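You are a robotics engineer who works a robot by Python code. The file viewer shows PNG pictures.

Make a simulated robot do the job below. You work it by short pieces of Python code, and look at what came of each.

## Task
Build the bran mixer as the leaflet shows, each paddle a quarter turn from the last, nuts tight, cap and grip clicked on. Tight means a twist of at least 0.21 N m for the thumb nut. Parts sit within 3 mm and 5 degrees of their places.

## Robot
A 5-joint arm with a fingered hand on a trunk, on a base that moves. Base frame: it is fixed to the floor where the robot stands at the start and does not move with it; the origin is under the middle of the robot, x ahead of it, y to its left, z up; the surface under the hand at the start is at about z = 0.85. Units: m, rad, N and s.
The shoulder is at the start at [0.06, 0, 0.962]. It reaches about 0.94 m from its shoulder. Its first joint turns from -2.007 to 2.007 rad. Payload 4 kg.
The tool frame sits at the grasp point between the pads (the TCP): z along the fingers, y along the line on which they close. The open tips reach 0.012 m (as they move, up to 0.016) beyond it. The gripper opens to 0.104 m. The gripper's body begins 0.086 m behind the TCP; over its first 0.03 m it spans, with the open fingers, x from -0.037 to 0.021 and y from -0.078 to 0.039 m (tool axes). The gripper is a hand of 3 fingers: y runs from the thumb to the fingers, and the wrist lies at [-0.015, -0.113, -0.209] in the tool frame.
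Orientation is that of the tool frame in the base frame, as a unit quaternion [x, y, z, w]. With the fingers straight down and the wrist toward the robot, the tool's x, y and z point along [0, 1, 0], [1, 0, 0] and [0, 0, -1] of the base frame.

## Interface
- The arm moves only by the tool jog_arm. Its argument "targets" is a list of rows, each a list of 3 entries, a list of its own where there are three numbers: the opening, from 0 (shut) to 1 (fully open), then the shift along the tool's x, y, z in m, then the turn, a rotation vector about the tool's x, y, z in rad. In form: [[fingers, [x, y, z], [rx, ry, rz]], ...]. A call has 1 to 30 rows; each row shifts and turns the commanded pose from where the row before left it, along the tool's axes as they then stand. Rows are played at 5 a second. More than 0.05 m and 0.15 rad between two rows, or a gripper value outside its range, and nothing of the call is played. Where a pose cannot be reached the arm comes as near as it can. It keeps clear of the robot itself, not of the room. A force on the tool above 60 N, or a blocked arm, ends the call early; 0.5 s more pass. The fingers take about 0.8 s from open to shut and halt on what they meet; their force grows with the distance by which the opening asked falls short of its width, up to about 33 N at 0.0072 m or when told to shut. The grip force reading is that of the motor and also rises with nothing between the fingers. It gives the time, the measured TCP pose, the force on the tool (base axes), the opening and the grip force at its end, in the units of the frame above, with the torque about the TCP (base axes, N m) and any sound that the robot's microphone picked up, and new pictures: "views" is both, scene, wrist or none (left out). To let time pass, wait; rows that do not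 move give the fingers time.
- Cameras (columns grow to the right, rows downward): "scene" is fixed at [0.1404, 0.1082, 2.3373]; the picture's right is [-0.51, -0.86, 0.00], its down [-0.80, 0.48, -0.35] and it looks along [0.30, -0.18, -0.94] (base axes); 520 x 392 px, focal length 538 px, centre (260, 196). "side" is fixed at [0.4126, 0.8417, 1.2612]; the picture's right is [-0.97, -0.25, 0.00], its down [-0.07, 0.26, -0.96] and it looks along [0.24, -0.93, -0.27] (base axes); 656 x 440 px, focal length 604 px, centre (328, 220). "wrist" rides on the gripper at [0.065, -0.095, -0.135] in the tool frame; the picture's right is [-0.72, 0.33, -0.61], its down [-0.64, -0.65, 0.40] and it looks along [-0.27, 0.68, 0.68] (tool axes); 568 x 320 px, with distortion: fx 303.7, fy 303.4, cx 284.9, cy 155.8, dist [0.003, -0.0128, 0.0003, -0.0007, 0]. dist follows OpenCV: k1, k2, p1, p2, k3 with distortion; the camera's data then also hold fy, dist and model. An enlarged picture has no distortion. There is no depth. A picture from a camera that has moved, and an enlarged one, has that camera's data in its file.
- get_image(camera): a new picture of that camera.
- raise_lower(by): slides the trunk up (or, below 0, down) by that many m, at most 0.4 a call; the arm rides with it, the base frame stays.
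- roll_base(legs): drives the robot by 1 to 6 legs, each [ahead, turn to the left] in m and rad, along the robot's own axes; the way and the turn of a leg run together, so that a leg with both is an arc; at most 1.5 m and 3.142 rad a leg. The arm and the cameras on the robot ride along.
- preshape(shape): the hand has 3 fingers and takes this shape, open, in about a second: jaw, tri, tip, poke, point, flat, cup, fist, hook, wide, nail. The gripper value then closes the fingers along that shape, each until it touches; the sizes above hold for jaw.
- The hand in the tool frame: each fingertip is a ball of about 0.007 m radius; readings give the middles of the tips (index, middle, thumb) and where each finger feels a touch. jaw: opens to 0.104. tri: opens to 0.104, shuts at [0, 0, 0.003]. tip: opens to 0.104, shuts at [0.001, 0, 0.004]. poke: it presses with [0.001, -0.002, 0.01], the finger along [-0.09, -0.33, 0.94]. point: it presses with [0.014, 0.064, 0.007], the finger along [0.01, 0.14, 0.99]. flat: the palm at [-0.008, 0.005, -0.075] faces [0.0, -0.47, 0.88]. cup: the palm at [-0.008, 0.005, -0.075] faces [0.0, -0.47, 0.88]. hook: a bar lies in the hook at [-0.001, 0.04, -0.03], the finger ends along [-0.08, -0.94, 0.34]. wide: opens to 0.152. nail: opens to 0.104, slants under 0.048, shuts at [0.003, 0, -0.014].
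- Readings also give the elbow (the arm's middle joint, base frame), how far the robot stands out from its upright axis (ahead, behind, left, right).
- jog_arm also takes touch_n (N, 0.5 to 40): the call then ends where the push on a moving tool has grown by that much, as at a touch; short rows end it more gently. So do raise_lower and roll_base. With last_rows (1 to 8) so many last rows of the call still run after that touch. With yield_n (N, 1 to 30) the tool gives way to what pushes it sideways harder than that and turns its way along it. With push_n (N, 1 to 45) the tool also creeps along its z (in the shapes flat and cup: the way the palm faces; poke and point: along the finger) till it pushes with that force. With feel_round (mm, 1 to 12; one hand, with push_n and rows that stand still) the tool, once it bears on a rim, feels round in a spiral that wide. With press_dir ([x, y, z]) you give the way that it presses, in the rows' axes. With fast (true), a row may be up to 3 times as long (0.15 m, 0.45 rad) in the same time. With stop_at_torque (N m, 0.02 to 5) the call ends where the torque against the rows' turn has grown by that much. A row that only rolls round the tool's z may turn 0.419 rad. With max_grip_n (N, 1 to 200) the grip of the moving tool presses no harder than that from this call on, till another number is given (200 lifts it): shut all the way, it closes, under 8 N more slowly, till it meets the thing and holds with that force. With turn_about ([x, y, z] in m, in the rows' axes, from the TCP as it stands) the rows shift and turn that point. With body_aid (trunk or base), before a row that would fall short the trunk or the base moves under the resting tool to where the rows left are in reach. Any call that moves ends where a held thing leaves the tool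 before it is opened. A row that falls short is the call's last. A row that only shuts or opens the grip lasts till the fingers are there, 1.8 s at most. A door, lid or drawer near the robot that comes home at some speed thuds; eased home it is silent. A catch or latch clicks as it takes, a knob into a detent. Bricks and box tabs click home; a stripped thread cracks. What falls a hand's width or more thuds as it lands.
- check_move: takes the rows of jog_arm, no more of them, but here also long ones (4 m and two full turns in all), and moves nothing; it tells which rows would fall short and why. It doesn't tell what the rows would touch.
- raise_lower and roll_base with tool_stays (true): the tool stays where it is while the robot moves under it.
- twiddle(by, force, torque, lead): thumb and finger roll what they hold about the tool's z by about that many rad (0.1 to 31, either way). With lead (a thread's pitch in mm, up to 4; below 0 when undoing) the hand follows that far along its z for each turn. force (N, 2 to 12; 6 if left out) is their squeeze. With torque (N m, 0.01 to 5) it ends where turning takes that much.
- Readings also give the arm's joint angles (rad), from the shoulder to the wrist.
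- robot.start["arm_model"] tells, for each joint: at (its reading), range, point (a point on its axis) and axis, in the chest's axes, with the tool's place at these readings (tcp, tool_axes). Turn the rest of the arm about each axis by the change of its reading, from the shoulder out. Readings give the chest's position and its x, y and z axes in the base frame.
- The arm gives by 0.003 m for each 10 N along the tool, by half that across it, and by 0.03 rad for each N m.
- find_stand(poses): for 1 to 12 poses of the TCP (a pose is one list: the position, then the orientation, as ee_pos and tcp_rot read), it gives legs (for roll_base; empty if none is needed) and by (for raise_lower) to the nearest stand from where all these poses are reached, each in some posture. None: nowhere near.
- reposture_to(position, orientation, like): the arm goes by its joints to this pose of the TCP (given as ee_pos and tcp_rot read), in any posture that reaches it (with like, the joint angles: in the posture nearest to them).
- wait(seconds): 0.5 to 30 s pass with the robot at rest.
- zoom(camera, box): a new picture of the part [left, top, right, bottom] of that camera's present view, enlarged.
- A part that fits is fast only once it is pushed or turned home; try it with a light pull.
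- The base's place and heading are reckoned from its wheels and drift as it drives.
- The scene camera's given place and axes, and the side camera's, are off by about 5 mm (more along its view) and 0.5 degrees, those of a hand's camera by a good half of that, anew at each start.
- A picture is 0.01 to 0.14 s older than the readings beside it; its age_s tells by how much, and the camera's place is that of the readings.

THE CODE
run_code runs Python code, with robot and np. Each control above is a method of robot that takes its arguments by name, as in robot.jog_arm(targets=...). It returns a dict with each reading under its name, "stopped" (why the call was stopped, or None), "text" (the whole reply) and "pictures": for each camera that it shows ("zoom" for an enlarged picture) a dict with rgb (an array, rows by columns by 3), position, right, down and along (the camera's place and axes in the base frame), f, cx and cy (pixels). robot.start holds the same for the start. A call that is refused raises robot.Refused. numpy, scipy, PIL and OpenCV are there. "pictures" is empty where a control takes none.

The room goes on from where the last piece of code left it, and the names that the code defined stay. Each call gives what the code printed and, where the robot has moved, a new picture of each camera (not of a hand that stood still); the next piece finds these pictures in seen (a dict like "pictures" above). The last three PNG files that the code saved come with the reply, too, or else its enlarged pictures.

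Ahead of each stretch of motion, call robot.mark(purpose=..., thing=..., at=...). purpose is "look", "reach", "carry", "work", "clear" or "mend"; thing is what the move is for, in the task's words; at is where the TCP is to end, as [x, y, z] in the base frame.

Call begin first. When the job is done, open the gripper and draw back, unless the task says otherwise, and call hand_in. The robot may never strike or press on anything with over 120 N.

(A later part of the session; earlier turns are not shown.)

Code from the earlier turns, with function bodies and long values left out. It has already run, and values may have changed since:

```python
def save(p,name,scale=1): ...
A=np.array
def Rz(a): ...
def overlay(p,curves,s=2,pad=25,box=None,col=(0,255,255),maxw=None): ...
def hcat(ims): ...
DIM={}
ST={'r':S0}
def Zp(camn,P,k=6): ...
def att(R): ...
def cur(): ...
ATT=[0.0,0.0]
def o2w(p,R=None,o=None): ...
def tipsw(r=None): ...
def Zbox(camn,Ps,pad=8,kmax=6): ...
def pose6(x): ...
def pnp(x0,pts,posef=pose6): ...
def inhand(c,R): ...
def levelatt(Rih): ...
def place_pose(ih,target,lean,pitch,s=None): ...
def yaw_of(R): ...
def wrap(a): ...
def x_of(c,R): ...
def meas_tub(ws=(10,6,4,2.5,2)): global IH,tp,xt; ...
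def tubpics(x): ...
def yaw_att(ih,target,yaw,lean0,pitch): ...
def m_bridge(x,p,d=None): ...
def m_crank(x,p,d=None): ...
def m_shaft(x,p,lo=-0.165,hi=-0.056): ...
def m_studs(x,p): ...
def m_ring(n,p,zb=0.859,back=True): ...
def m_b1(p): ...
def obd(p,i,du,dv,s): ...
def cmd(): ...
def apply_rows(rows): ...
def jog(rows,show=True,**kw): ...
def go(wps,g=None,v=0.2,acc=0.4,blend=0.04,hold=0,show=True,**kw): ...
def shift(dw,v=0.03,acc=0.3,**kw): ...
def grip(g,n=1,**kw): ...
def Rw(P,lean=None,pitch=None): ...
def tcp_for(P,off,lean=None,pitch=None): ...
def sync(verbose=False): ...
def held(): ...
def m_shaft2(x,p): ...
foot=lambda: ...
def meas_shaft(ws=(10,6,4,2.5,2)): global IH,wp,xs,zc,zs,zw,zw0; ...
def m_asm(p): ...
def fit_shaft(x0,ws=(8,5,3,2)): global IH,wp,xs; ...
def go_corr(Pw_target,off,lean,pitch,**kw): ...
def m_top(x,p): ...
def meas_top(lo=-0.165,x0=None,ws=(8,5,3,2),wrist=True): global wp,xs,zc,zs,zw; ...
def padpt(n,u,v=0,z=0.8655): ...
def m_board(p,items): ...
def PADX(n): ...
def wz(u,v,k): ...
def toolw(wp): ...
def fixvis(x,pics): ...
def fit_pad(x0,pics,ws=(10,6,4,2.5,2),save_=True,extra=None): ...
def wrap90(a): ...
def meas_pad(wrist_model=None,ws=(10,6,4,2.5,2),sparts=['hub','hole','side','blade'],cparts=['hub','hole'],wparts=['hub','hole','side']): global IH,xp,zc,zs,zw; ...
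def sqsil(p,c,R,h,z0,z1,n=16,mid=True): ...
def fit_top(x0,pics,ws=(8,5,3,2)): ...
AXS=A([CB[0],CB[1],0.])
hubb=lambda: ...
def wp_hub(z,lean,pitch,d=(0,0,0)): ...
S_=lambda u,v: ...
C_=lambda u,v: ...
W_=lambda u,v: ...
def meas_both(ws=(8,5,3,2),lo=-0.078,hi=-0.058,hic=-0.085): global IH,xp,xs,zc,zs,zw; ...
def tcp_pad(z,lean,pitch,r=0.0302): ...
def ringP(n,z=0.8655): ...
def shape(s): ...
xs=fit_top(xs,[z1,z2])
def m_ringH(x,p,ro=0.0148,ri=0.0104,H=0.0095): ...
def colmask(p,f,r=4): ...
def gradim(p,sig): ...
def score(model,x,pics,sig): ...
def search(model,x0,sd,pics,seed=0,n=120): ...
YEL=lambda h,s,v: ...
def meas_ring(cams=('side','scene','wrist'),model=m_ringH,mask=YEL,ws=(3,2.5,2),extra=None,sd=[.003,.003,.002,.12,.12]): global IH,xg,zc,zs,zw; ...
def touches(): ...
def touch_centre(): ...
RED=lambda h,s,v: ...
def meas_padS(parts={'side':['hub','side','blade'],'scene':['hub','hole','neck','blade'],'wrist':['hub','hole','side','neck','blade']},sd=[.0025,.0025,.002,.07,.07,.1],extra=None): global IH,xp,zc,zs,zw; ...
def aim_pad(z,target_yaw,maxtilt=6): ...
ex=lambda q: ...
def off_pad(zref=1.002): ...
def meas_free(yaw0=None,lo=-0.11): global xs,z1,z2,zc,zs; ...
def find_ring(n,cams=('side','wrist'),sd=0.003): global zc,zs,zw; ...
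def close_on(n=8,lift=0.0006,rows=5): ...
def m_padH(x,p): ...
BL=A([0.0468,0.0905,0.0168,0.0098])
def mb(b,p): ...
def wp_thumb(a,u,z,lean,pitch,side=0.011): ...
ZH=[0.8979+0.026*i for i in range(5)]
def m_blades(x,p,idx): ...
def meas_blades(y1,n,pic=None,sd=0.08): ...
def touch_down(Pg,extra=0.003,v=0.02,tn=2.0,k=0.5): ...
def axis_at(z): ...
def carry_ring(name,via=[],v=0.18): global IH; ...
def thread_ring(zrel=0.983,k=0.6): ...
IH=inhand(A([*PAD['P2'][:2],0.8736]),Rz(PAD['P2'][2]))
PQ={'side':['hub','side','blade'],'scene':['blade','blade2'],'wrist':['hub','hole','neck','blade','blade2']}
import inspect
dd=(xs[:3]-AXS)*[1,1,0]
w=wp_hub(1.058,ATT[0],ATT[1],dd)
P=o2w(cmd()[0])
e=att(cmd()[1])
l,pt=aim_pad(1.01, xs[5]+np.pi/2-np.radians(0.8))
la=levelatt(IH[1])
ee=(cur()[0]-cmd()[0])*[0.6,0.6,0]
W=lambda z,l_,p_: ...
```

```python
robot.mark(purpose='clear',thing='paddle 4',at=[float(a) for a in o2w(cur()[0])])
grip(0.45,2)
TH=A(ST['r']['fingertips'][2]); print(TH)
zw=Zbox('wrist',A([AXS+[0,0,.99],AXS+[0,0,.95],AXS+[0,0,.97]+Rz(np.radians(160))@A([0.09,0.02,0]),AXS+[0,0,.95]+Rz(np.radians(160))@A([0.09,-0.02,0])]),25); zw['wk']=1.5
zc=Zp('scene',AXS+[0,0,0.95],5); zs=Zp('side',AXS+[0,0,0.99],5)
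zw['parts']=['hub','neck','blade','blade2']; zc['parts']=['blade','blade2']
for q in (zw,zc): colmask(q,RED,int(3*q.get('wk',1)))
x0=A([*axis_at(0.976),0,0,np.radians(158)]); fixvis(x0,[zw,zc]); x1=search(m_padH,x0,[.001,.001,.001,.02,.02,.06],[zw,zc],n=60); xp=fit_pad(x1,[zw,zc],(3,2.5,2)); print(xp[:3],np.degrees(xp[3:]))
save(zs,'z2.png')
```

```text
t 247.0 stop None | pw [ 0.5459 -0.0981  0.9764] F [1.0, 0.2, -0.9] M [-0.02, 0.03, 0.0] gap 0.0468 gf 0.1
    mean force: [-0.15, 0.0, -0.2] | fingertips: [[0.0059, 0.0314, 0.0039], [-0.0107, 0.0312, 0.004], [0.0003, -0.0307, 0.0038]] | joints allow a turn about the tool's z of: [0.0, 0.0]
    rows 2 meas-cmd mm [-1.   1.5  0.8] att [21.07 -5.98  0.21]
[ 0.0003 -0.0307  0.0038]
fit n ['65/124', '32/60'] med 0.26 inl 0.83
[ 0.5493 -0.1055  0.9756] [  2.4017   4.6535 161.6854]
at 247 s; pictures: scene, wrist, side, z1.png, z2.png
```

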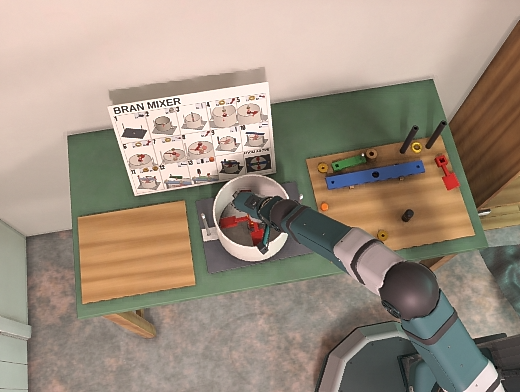

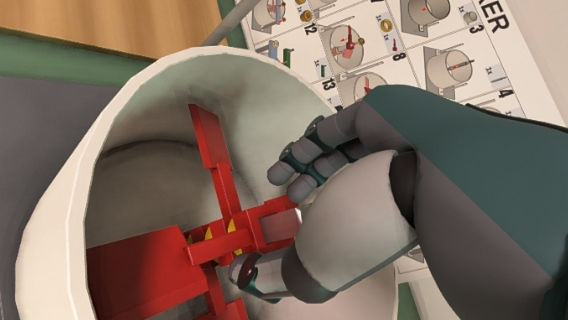

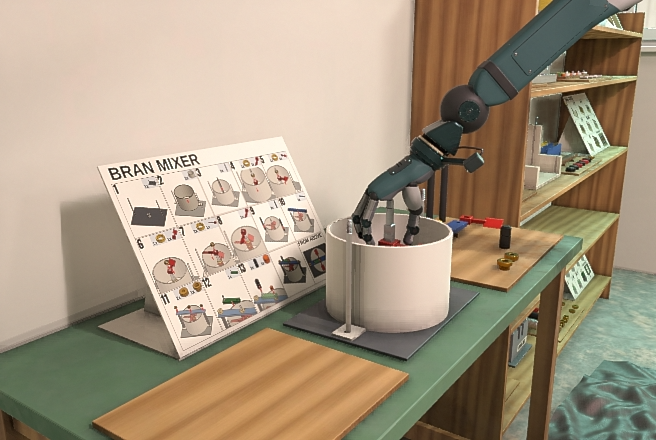

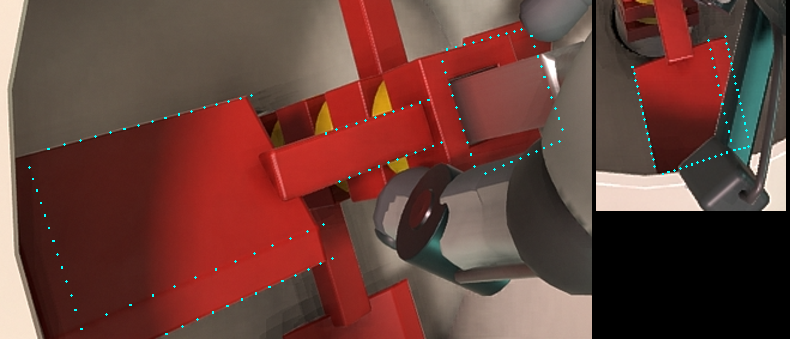

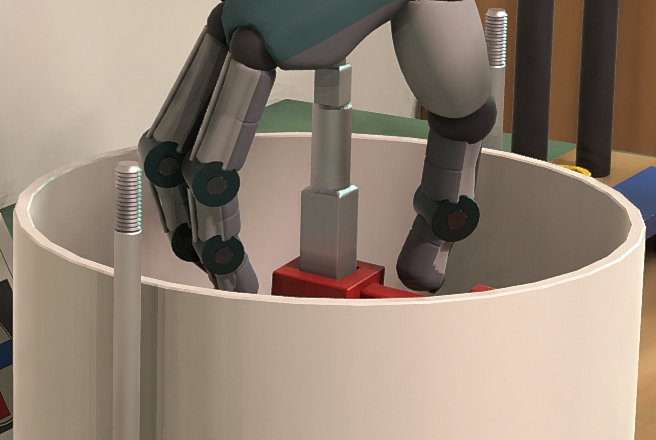

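```python
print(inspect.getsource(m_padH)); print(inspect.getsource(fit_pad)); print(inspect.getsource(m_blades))
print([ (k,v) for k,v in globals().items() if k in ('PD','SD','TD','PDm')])
print(tipsw())
c,R=pose6(xp); print('thumb in paddle frame',R.T@(tipsw()[2]-c))
for a,u in [(161,0.030),(150,0.032),(140,0.032),(126,0.032)]:
    w=wp_thumb(a,u,0.970,-6,0); Rt=Rw(w['p'],w['lean'],w['pitch'])
    print(a,w['p'],'shaft top in tool',Rt.T@(xs[:3]-w['p']),'hub',Rt.T@(axis_at(0.976)-w['p']))
```

```text
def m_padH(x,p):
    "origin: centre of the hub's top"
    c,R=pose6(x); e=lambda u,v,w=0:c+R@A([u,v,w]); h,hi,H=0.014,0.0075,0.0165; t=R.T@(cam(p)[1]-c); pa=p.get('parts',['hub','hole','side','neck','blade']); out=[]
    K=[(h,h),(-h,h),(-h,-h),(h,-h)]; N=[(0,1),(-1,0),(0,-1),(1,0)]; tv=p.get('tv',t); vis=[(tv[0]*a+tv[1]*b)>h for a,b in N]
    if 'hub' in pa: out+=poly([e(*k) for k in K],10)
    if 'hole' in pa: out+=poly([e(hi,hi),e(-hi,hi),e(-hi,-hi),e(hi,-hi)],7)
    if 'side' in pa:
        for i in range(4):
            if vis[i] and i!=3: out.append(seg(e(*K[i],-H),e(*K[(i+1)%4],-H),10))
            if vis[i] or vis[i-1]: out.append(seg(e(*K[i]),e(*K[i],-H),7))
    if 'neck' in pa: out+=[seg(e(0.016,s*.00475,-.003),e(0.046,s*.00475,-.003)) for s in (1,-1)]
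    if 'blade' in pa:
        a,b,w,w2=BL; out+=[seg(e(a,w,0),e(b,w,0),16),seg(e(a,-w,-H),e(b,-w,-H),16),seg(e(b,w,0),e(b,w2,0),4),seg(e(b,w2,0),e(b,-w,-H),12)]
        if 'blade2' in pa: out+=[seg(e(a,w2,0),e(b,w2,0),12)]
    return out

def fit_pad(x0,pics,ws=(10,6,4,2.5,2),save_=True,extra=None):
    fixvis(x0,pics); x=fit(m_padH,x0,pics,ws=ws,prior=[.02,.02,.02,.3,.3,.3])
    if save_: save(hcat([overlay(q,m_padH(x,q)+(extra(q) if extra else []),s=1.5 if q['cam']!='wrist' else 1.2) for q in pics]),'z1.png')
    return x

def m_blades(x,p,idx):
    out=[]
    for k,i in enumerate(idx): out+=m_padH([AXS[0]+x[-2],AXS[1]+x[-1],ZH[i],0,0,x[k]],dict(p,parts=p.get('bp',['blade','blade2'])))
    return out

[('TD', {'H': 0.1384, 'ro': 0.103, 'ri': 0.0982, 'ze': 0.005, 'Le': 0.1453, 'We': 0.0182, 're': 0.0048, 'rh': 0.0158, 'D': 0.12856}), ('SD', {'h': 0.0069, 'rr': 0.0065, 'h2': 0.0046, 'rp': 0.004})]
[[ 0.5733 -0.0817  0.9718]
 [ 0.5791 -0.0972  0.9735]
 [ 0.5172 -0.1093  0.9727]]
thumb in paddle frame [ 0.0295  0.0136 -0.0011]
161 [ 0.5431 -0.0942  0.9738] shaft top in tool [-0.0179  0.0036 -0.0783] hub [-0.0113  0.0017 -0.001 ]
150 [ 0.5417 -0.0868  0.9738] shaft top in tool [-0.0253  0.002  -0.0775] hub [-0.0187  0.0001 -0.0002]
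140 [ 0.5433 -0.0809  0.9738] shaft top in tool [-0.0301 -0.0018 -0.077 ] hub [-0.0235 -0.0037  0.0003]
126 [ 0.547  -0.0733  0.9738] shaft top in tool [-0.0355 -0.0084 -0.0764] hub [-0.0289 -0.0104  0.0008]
at 247 s; pictures: none, as the robot has not moved
```

```python
ws_=[wp_thumb(a,0.031,z,-6,0,0.0118) for a,z in [(162,0.9692),(152,0.968),(143,0.968),(134,0.968),(125.5,0.968)]]
robot.mark(purpose='work',thing='paddle 4 and shaft',at=[float(a) for a in ws_[-1]['p']])
ATT[:]=[np.radians(-6),0]
go(ws_,v=0.025,blend=0.002,touch_n=4)
zw=Zbox('wrist',A([AXS+[0,0,.99],AXS+[0,0,.95],AXS+[0,0,.97]+Rz(np.radians(127))@A([0.09,0.02,0]),AXS+[0,0,.95]+Rz(np.radians(127))@A([0.09,-0.02,0])]),25); zw['wk']=1.5
zc=Zp('scene',AXS+[0,0,0.95],5); zs=Zp('side',AXS+[0,0,0.99],5)
zw['parts']=['hub','neck','blade','blade2']; zc['parts']=['blade','blade2']
for q in (zw,zc): colmask(q,RED,int(3*q.get('wk',1)))
x0=A([*axis_at(0.976),0,0.05,np.radians(127)]); fixvis(x0,[zw,zc]); x1=search(m_padH,x0,[.001,.001,.001,.02,.02,.06],[zw,zc],n=60); xp=fit_pad(x1,[zw,zc],(3,2.5,2)); print(xp[:3],np.degrees(xp[3:]))
save(zs,'z2.png')
```

```text
t 248.9 stop None | pw [ 0.5459 -0.0759  0.973 ] F [-1.1, -2.7, 0.4] M [0.03, 0.0, 0.09] gap 0.0479 gf 0.0
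    fingertips: [[0.0059, 0.0314, 0.0039], [-0.0107, 0.0312, 0.004], [-0.0009, -0.0334, 0.0026]] | touch: [-, -, [0.0019, -0.0276, 0.0048]] | joints allow a turn about the tool's z of: [0.0, 0.0]
    rows 7 meas-cmd mm [-1.3 -1.5  1.2] att [22.89 -5.91  0.2 ]
fit n ['81/124', '50/60'] med 0.25 inl 0.85
[ 0.5489 -0.1034  0.9748] [  0.5295   3.6253 138.4733]
at 249 s; pictures: scene, wrist, side, z1.png, z2.png
```

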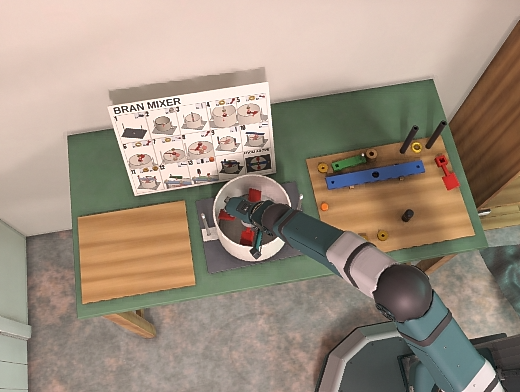

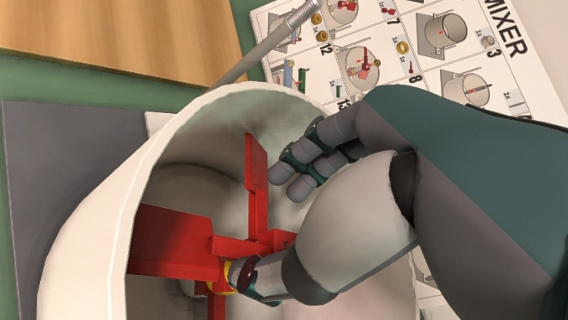

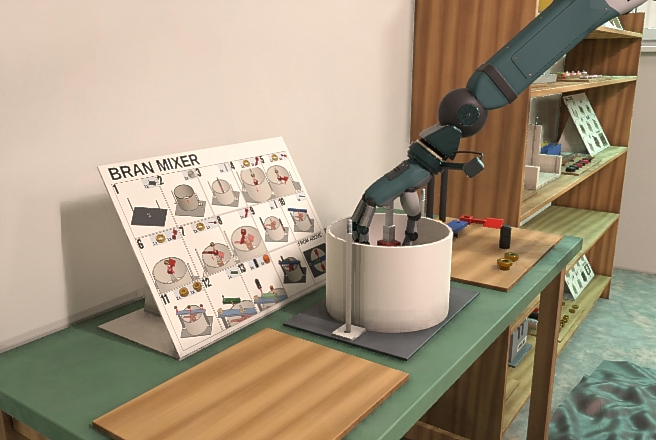

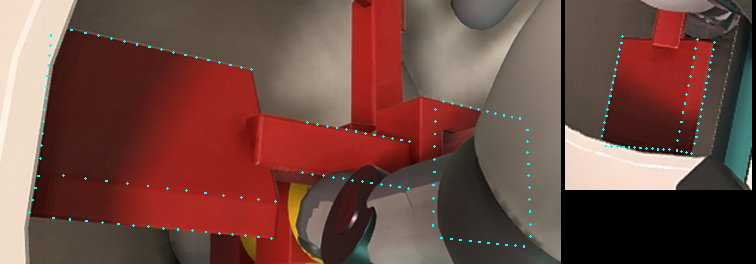

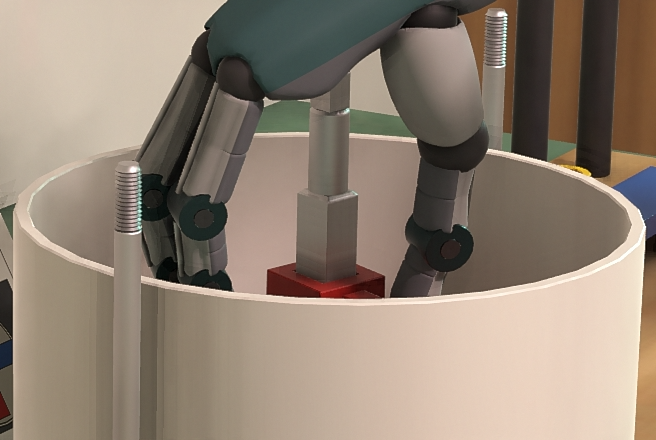

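```python
print(BL)
TH=A([0.0003,-0.0427,0.0033]); w_=BL[2]
pl=[(139,0.036,w_+0.011),(139,0.060,w_+0.011),(132,0.060,w_+0.0072),(124.5,0.060,w_+0.0072)]
ws_=[]
for a,u,s_ in pl:
    w=wp_thumb(a,u,0.970,-6,0,s_); w['p']=w['p']+(axis_at(0.975)-AXS)*[1,1,0]*0.8; w['g']=0.68; ws_.append(w); Rt=Rw(w['p'],w['lean'],w['pitch'])
    pts={'idx':[0.006,0.043,0.004],'mid':[-0.011,0.043,0.004],'idxk':[0.012,0.058,-0.03],'midk':[-0.016,0.058,-0.03],'thk':[0,-0.055,-0.02]}
    print(a,u,w['p'],'shaft top in tool',Rt.T@(xs[:3]-w['p']),{k:round(float(np.linalg.norm((w['p']+Rt@A(v)-AXS)[:2])),3) for k,v in pts.items()})
print(o2w(cmd()[0]))
```

```text
[0.0468 0.0904 0.017  0.0109]
139 0.036 [ 0.5423 -0.0855  0.9733] shaft top in tool [-0.0263  0.001  -0.0779] {'idx': 0.053, 'mid': 0.047, 'idxk': 0.071, 'midk': 0.062, 'thk': 0.056}
139 0.06 [ 0.5237 -0.0685  0.9733] shaft top in tool [-0.0494  0.0105 -0.0754] {'idx': 0.061, 'mid': 0.048, 'idxk': 0.078, 'midk': 0.06, 'thk': 0.076}
132 0.06 [ 0.5289 -0.0578  0.9733] shaft top in tool [-0.0569  0.0006 -0.0746] {'idx': 0.073, 'mid': 0.061, 'idxk': 0.09, 'midk': 0.072, 'thk': 0.073}
124.5 0.06 [ 0.533  -0.0501  0.9733] shaft top in tool [-0.0622 -0.0068 -0.0741] {'idx': 0.082, 'mid': 0.07, 'idxk': 0.099, 'midk': 0.081, 'thk': 0.072}
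[ 0.5472 -0.0744  0.9718]
at 249 s; pictures: none, as the robot has not moved
```

```python
ws_=[]
for (a,u,s_),g in zip(pl,[0.56,0.54,0.47,0.45]):
    TH=A([0.0003,-0.0307-(g-0.45)*0.052,0.0036])
    w=wp_thumb(a,u,0.9695,-6,0,s_); w['p']=w['p']+(axis_at(0.975)-AXS)*[1,1,0]*0.8; w['g']=g; ws_.append(w)
robot.mark(purpose='work',thing='paddle 4 and shaft',at=[float(a) for a in ws_[-1]['p']])
go(ws_,v=0.025,blend=0.003,touch_n=4)
def meas_top(i,yaw,wrist=True,sdy=0.06):
    global zw,zc,zs,xp
    z=ZH[i]; a=np.radians(yaw); pics=[]
    if wrist:
        zw=Zbox('wrist',A([AXS+[0,0,z+.015],AXS+[0,0,z-.025],AXS+[0,0,z]+Rz(a)@A([0.09,0.02,0]),AXS+[0,0,z-.025]+Rz(a)@A([0.09,-0.02,0])]),25); zw['wk']=1.5; zw['parts']=['hub','neck','blade','blade2']; pics.append(zw)
    zc=Zp('scene',AXS+[0,0,0.95],5); zs=Zp('side',AXS+[0,0,0.99],5); zc['parts']=['blade','blade2']; pics.append(zc)
    for q in pics: colmask(q,RED,int(3*q.get('wk',1)))
    x0=A([*axis_at(z),0,0.05,a]); fixvis(x0,pics); x1=search(m_padH,x0,[.001,.001,.001,.02,.02,sdy],pics,n=60); xp=fit_pad(x1,pics,(3,2.5,2)); print(xp[:3],np.degrees(xp[3:]))
    save(zs,'z2.png')
meas_top(3,127)
```

```text
t 252.0 stop None | pw [ 0.521  -0.0553  0.9753] F [0.0, 0.1, -0.3] M [0.02, -0.02, 0.0] gap 0.0447 gf 0.1
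    fingertips: [[0.0063, 0.0303, 0.0036], [-0.0103, 0.0302, 0.0041], [0.0001, -0.0308, 0.0036]] | joints allow a turn about the tool's z of: [0.0, 0.0]
    rows 12 meas-cmd mm [-1.2 -0.   2.2] att [25.1  -5.92 -0.09]
fit n ['51/124', '43/60'] med 0.24 inl 0.79
[ 0.5471 -0.1027  0.9751] [  0.1257   3.5391 122.0915]
at 252 s; pictures: scene, wrist, side, z1.png, z2.png
```

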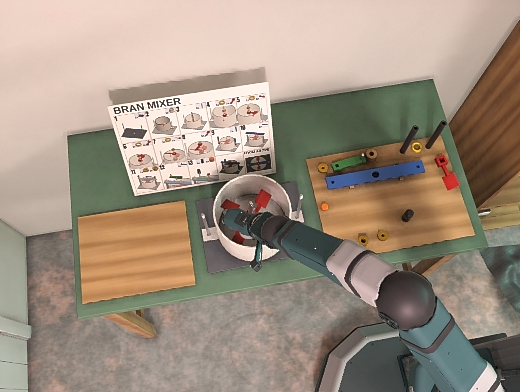

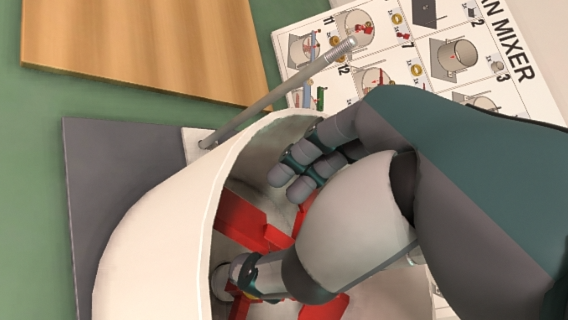

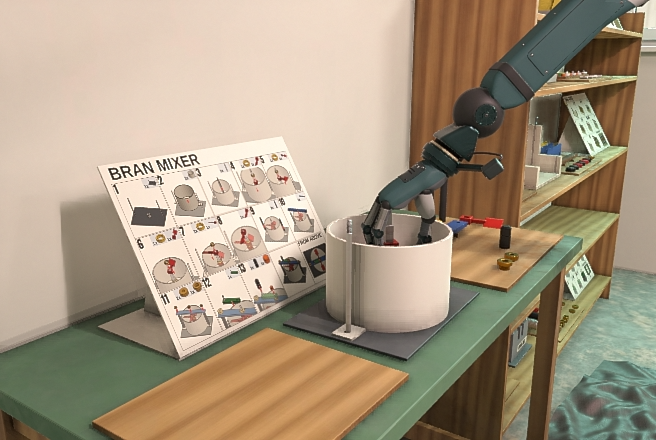

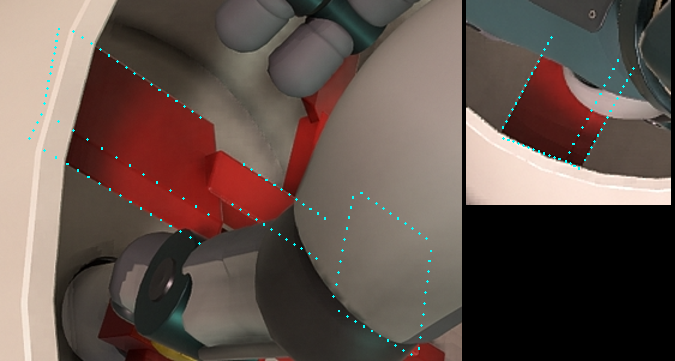

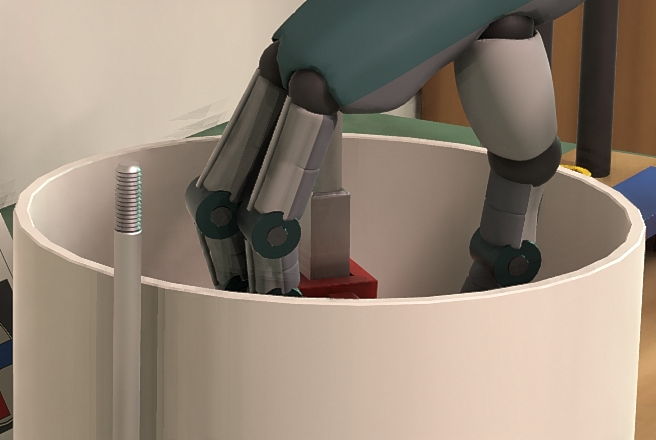

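```python
P=o2w(cmd()[0]); e=att(cmd()[1])
ATT[:]=[np.radians(-1.5),0]
Pg=tcp_for([*DIM['R4'][:2],0.8612],[-0.0045,0,0.0075]); print(Pg)
Rt=Rw(Pg)
for n in ['sl1','sl2']: print(n,'top',Rt.T@(DIM[n][:3]-Pg),'at palm',Rt.T@(A([*DIM[n][:2],0.96])-Pg))
robot.mark(purpose='reach',thing='ring 4',at=[float(a) for a in Pg])
go([dict(p=P*[1,1,0]+[0,0,1.095],lean=e[1],pitch=e[2],g=0.45),Pg*[1,1,0]+[0,0,1.085],Pg*[1,1,0]+[0,0,0.955]],g=0.45,v=0.19,acc=0.3,blend=0.035,hold=1)
x=find_ring('R4',cams=('wrist',))
zw=wz(284,160,1.01); save(overlay(zw,m_board(zw,['sl1','sl2','R4','P4']),s=2,box='all'),'z2.png')
zc=Zp('scene',A([*DIM['R4'][:2],0.95]),5); save(overlay(zc,m_board(zc,['sl1','sl2','R4','P4']),s=1.5,box='all'),'z3.png')
meas_img=meas_free(np.radians(126)); 
```

```text
[ 0.5086 -0.6459  0.8686]
sl1 top [ 0.0336 -0.0103 -0.1384] at palm [ 0.0348 -0.0103 -0.0924]
sl2 top [-0.0448  0.0064 -0.1364] at palm [-0.0435  0.0064 -0.0903]
t 257.3 stop None | pw [ 0.5082 -0.6463  0.9542] F [0.0, 0.2, -0.6] M [0.01, 0.0, 0.01] gap 0.0453 gf 0.2
    fingertips: [[0.0063, 0.0303, 0.0036], [-0.0103, 0.0302, 0.0041], [0.0001, -0.0308, 0.0036]] | joints allow a turn about the tool's z of: [0.0, 0.0]
    rows 26 meas-cmd mm [-0.4 -0.4 -0.8] att [-32.1   -1.38   0.11]
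fit n ['110/124'] med 0.37 inl 0.93
R4 [ 0.5063 -0.6499] moved [ 0.1 -0. ]
fit n ['164/170', '115/140'] med 0.33 inl 0.86
shaft [ 0.5493 -0.1013  1.0537] [  1.2   0.2 122.4]
at 257 s; pictures: scene, wrist, side, z1.png, z2.png, z3.png
```

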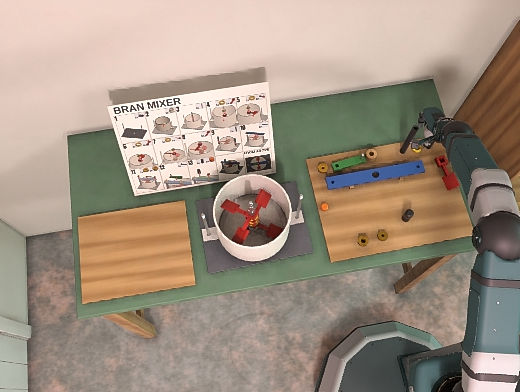

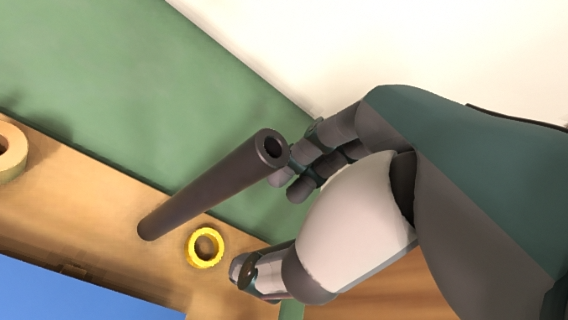

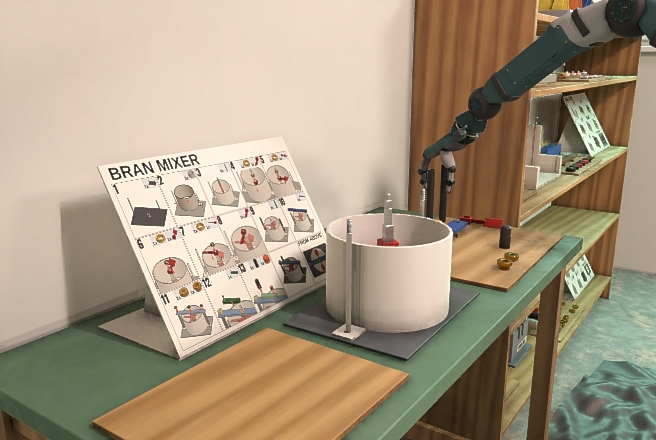

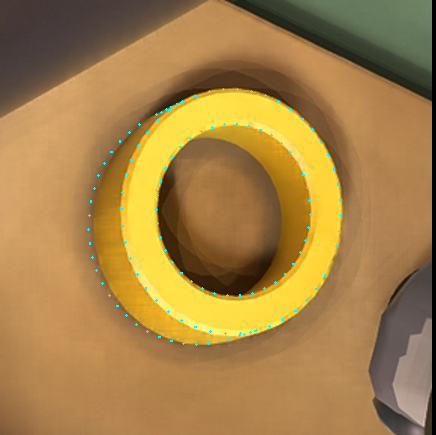

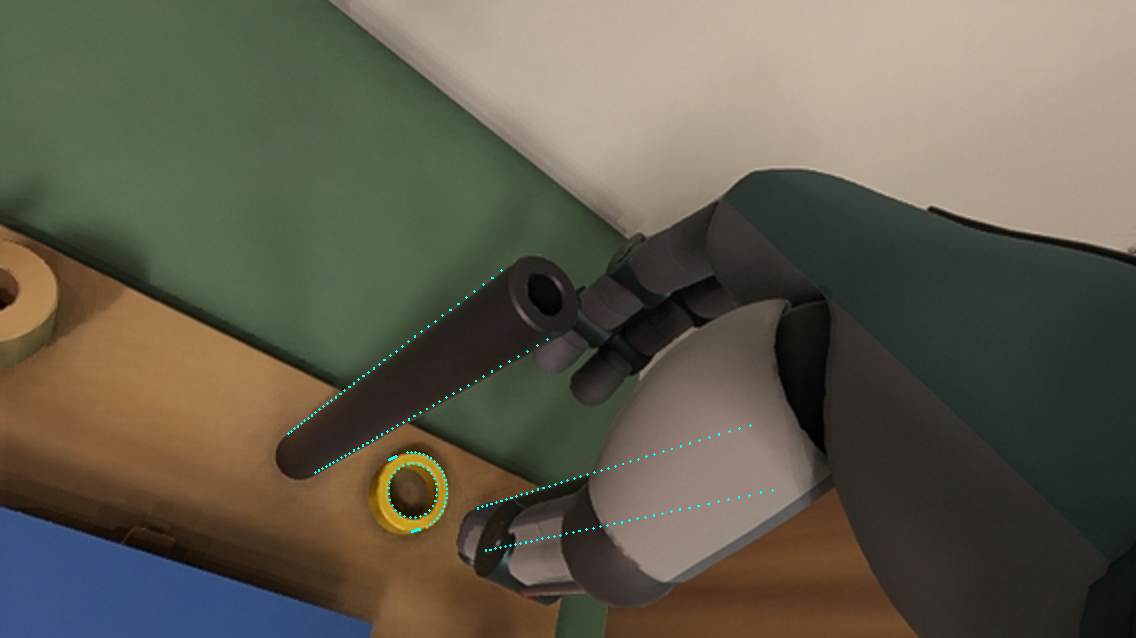

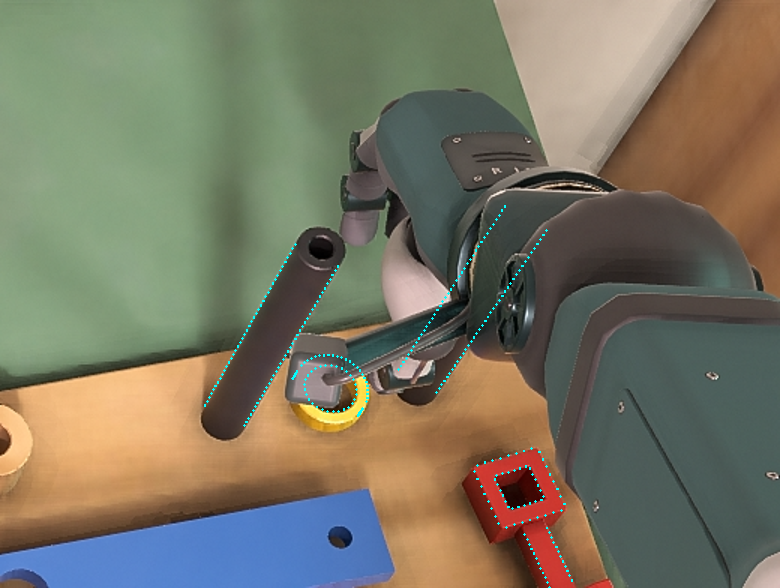

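```python
ATT[:]=[np.radians(-0.9),0]
Pg=tcp_for([*DIM['R4'][:2],0.8612],[-0.0045,0,0.0075]); Rt=Rw(Pg)
for n in ['sl1','sl2']: print(n,'top',Rt.T@(DIM[n][:3]-Pg),'at palm',Rt.T@(A([*DIM[n][:2],0.96])-Pg))
go([Pg+[0,0,0.07],Pg+[0,0,0.012]],v=0.06,acc=0.2,blend=0.005,show=False)
touch_down(Pg)
zw=wz(284,160,1.01); save(overlay(zw,m_board(zw,['sl1','sl2','R4','P4']),s=2,box='all'),'z2.png')
close_on(8)
zc=Zp('scene',A([*DIM['R4'][:2],0.95]),5); zs=Zp('side',A([*DIM['R4'][:2],0.95]),5); save(hcat([overlay(q,m_board(q,['sl1','sl2','P4']),s=1.4,box='all') for q in (zc,zs)]),'z3.png')
print(touch_centre())
```

```text
sl1 top [ 0.0349 -0.0111 -0.1379] at palm [ 0.0356 -0.0111 -0.0919]
sl2 top [-0.0432  0.0068 -0.1368] at palm [-0.0425  0.0068 -0.0907]
t 260.8 stop stopped in row 4: the force on the tool changed by as much as was asked; the commanded pose now lies on the row's line, as far along as the tool got | pw [ 0.5084 -0.6461  0.8676] F [-0.6, 0.3, 0.3] M [-0.02, -0.04, 0.03] gap 0.0458 gf 0.0
    fingertips: [[0.0063, 0.0303, 0.0036], [-0.0103, 0.0302, 0.0041], [0.0001, -0.0308, 0.0036]] | touch: [-, [-0.0074, 0.0291, 0.0122], -] | joints allow a turn about the tool's z of: [0.0, 0.0] | stopped in row 4: the force on the tool changed by as much as was asked; the commanded pose now lies on the row's line, as far along as the tool got
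    rows 4 meas-cmd mm [ 0.2 -0.9 -1.5] att [-32.61  -0.97   0.14]
t 262.9 stop None | pw [ 0.5092 -0.6457  0.8694] F [0.6, 0.3, -0.3] M [-0.02, 0.0, 0.01] gap 0.0217 gf 5.4
    mean force: [-0.15, 0.07, 0.19] | fingertips: [[0.0066, 0.0146, 0.0039], [-0.011, 0.0176, 0.0041], [-0.0001, -0.0202, 0.003]] | touch: [[0.0039, 0.0114, 0.004], [-0.009, 0.0122, 0.0043], [-0.0022, -0.0151, 0.0038]] | joints allow a turn about the tool's z of: [0.0, 0.0]
    rows 6 meas-cmd mm [ 1.  -0.5 -0.4] att [-32.61  -1.07   0.19]
(array([-0.0033, -0.0009,  0.004 ]), np.float64(0.014259124398273123))
at 263 s; pictures: scene, wrist, side, z2.png, z3.png
```

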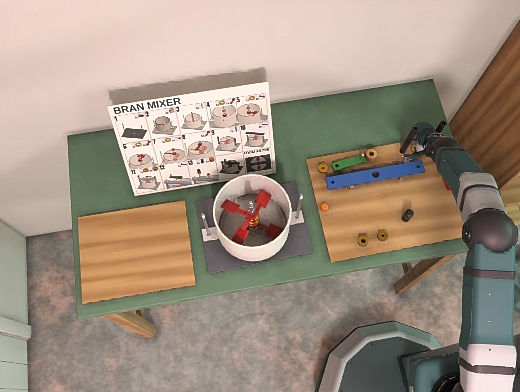

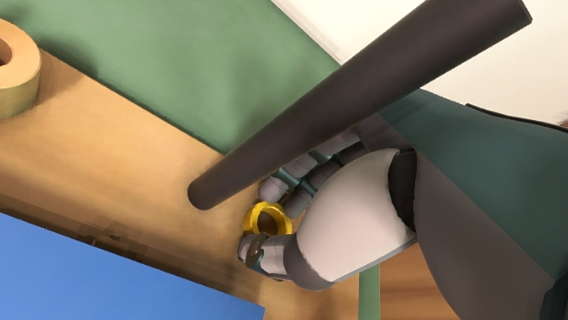

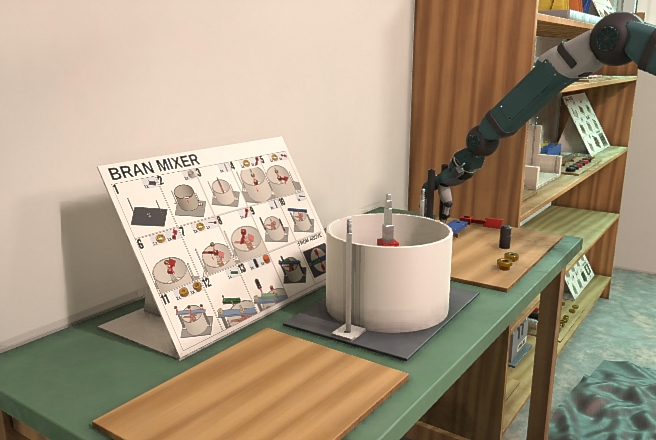

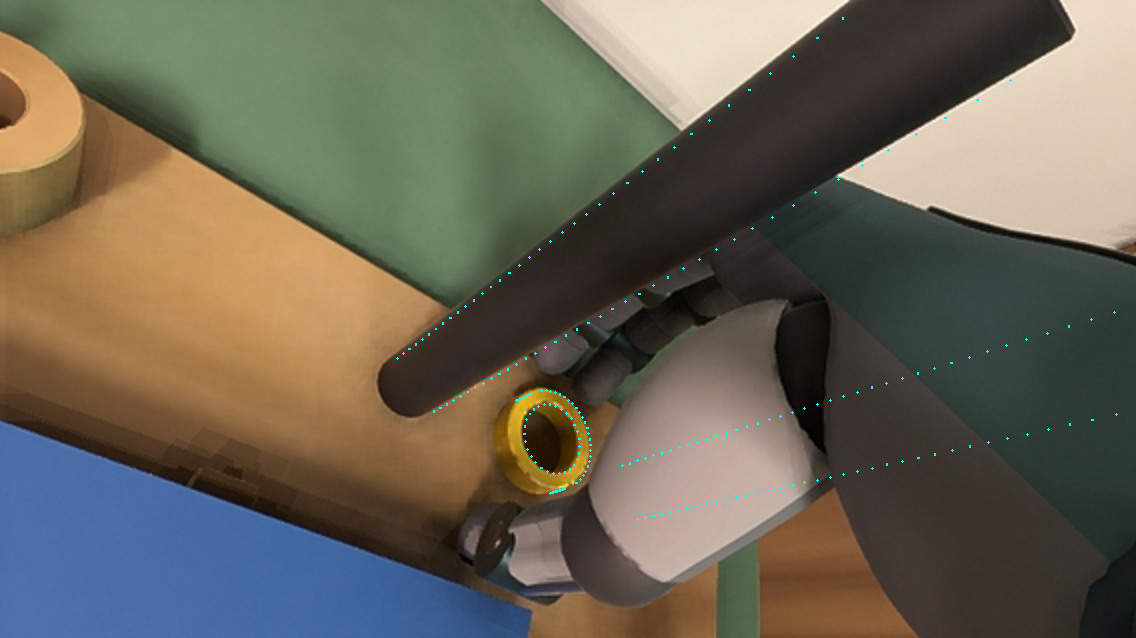

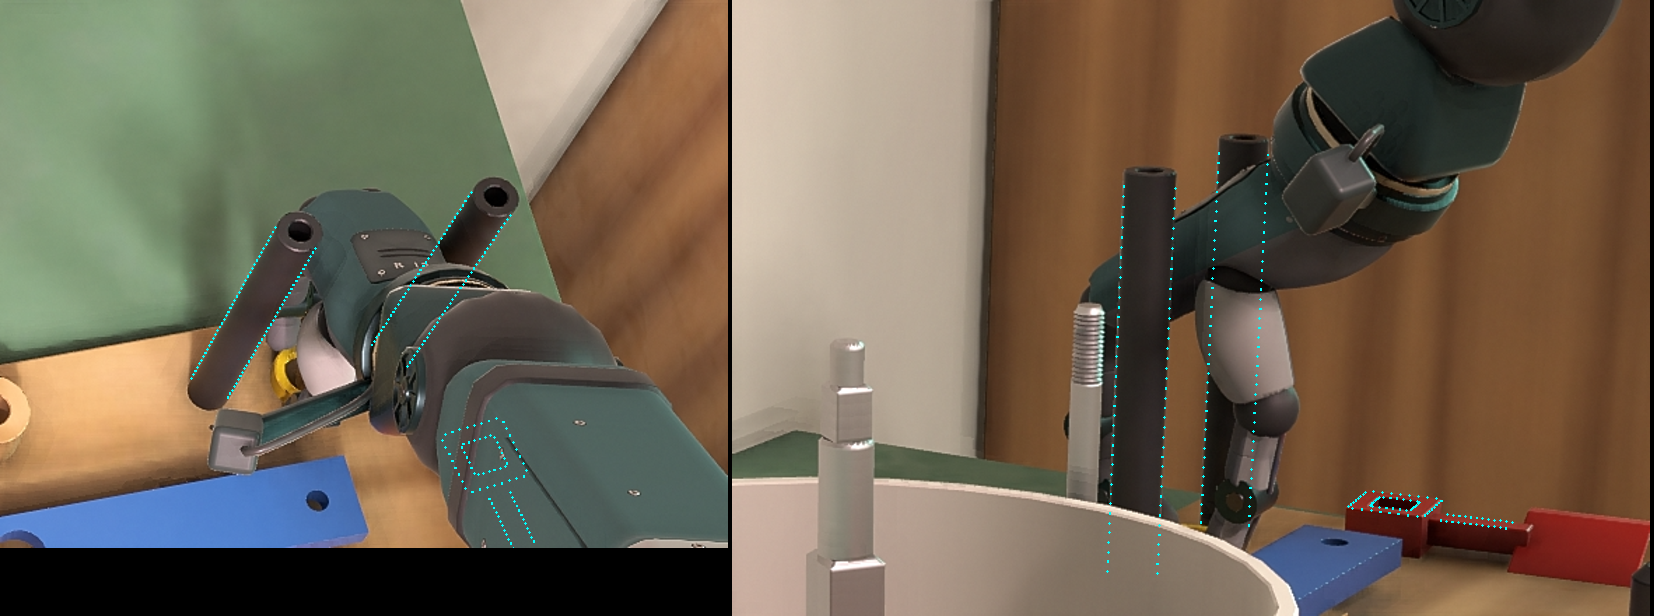

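```python
xs[2]=1.0535
P=o2w(cmd()[0])
carry_ring('ring 4',via=[P*[1,1,0]+[0,0,1.10]],v=0.17)
zc=Zp('scene',A([*DIM['R4'][:2],0.95]),5); save(overlay(zc,m_board(zc,['sl1','sl2','P4']),s=1.4,box='all'),'z3.png')
```

```text
t 268.7 stop None | pw [ 0.5502 -0.0979  1.0682] F [-0.7, 0.1, -1.0] M [0.01, -0.02, -0.05] gap 0.0203 gf 8.1
    fingertips: [[0.0061, 0.0141, 0.0039], [-0.011, 0.0176, 0.0041], [-0.0001, -0.0202, 0.003]] | touch: [[0.0039, 0.0098, 0.0035], [-0.0094, 0.013, 0.0043], [-0.0015, -0.0156, 0.0053]] | joints allow a turn about the tool's z of: [0.0, 0.0]
    rows 28 meas-cmd mm [ 0.9 -0.1 -0.8] att [14.38 -1.22  0.07]
fit n ['66/124', '33/124', '67/124'] med 0.58 inl 0.68
part [ 0.5486 -0.102   1.0655] tilt [ 4.7 -1.6] in hand [-0.0035 -0.0026  0.0027] level [-5.3  2.8]
off by pictures [-0.7 -0.6] by touch [ 1.  -2.7]
at 269 s; pictures: scene, wrist, side, z1.png, z3.png
```

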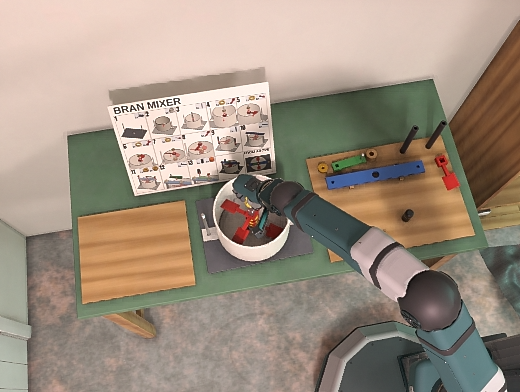

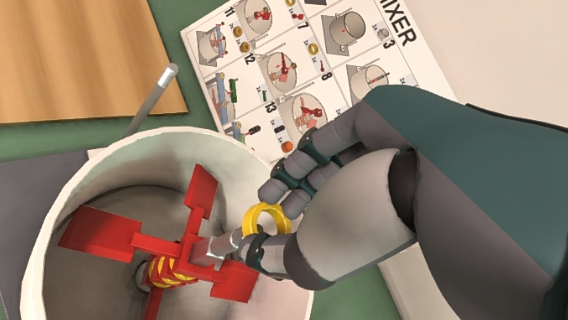

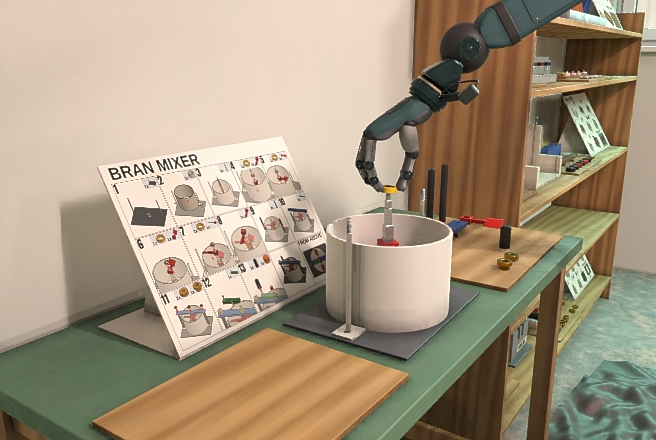

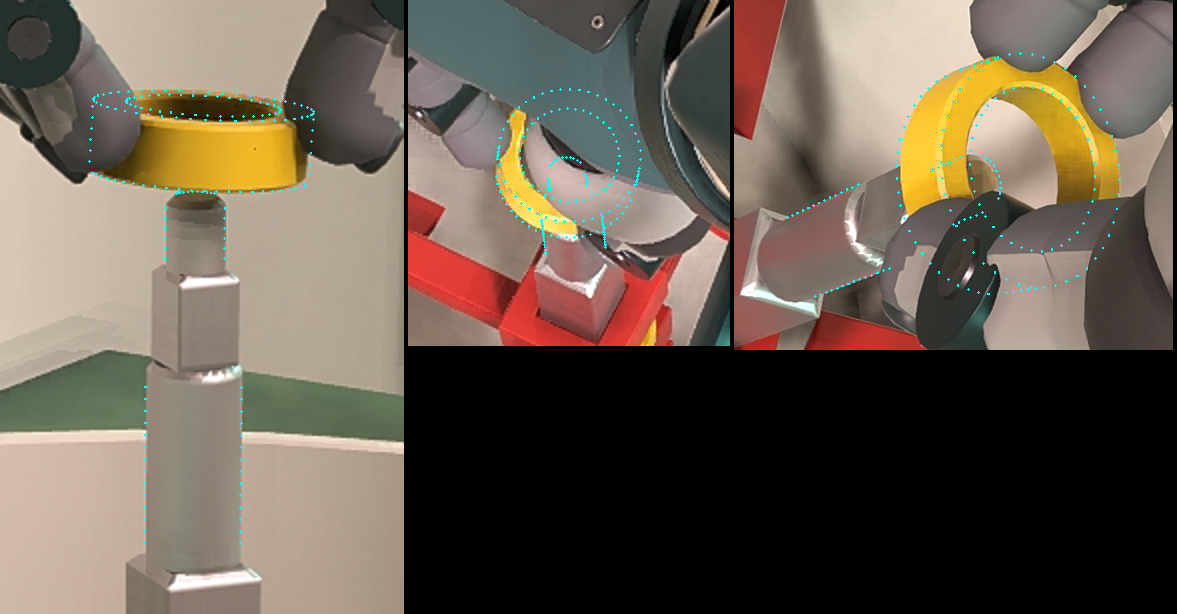

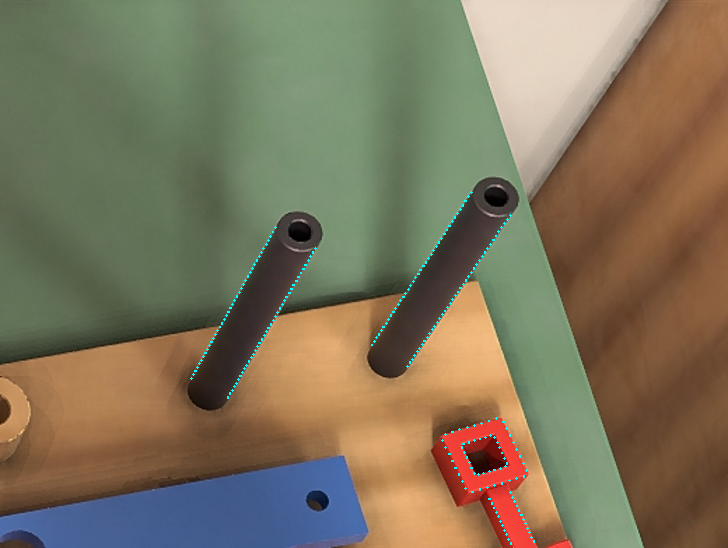

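```python
tc,_=touch_centre(); off=(0.25*tc+0.75*IH[0])*[1,1,0]+[0,0,IH[0][2]]
e=att(cmd()[1]); la=levelatt(IH[1]); ATT[:]=e[1:]+0.6*(la-e[1:]); ee=(cur()[0]-cmd()[0])*[0.5,0.5,0]
W=lambda z:tcp_for(axis_at(z),off)-ee
go([W(1.058),W(1.014)],v=0.05,blend=0.004,show=False)
r=go([W(0.9865)],v=0.025,touch_n=2.0)
zs=Zp('side',AXS+[0,0,1.0],6); save(zs,'z2.png')
```

```text
t 272.2 stop None | pw [ 0.5494 -0.0968  0.9896] F [0.1, -0.1, 1.2] M [0.0, 0.02, 0.0] gap 0.0193 gf 5.8
    fingertips: [[0.0058, 0.0131, 0.0035], [-0.011, 0.0149, 0.0026], [-0.0002, -0.0153, 0.002]] | touch: [[0.0042, 0.0081, 0.0048], [-0.01, 0.0106, 0.0038], [0.0001, -0.0108, 0.0045]] | joints allow a turn about the tool's z of: [0.0, 0.0]
    rows 6 meas-cmd mm [0.7 0.7 0.7] att [17.97 -3.64  1.89]
at 272 s; pictures: scene, wrist, side, z2.png
```

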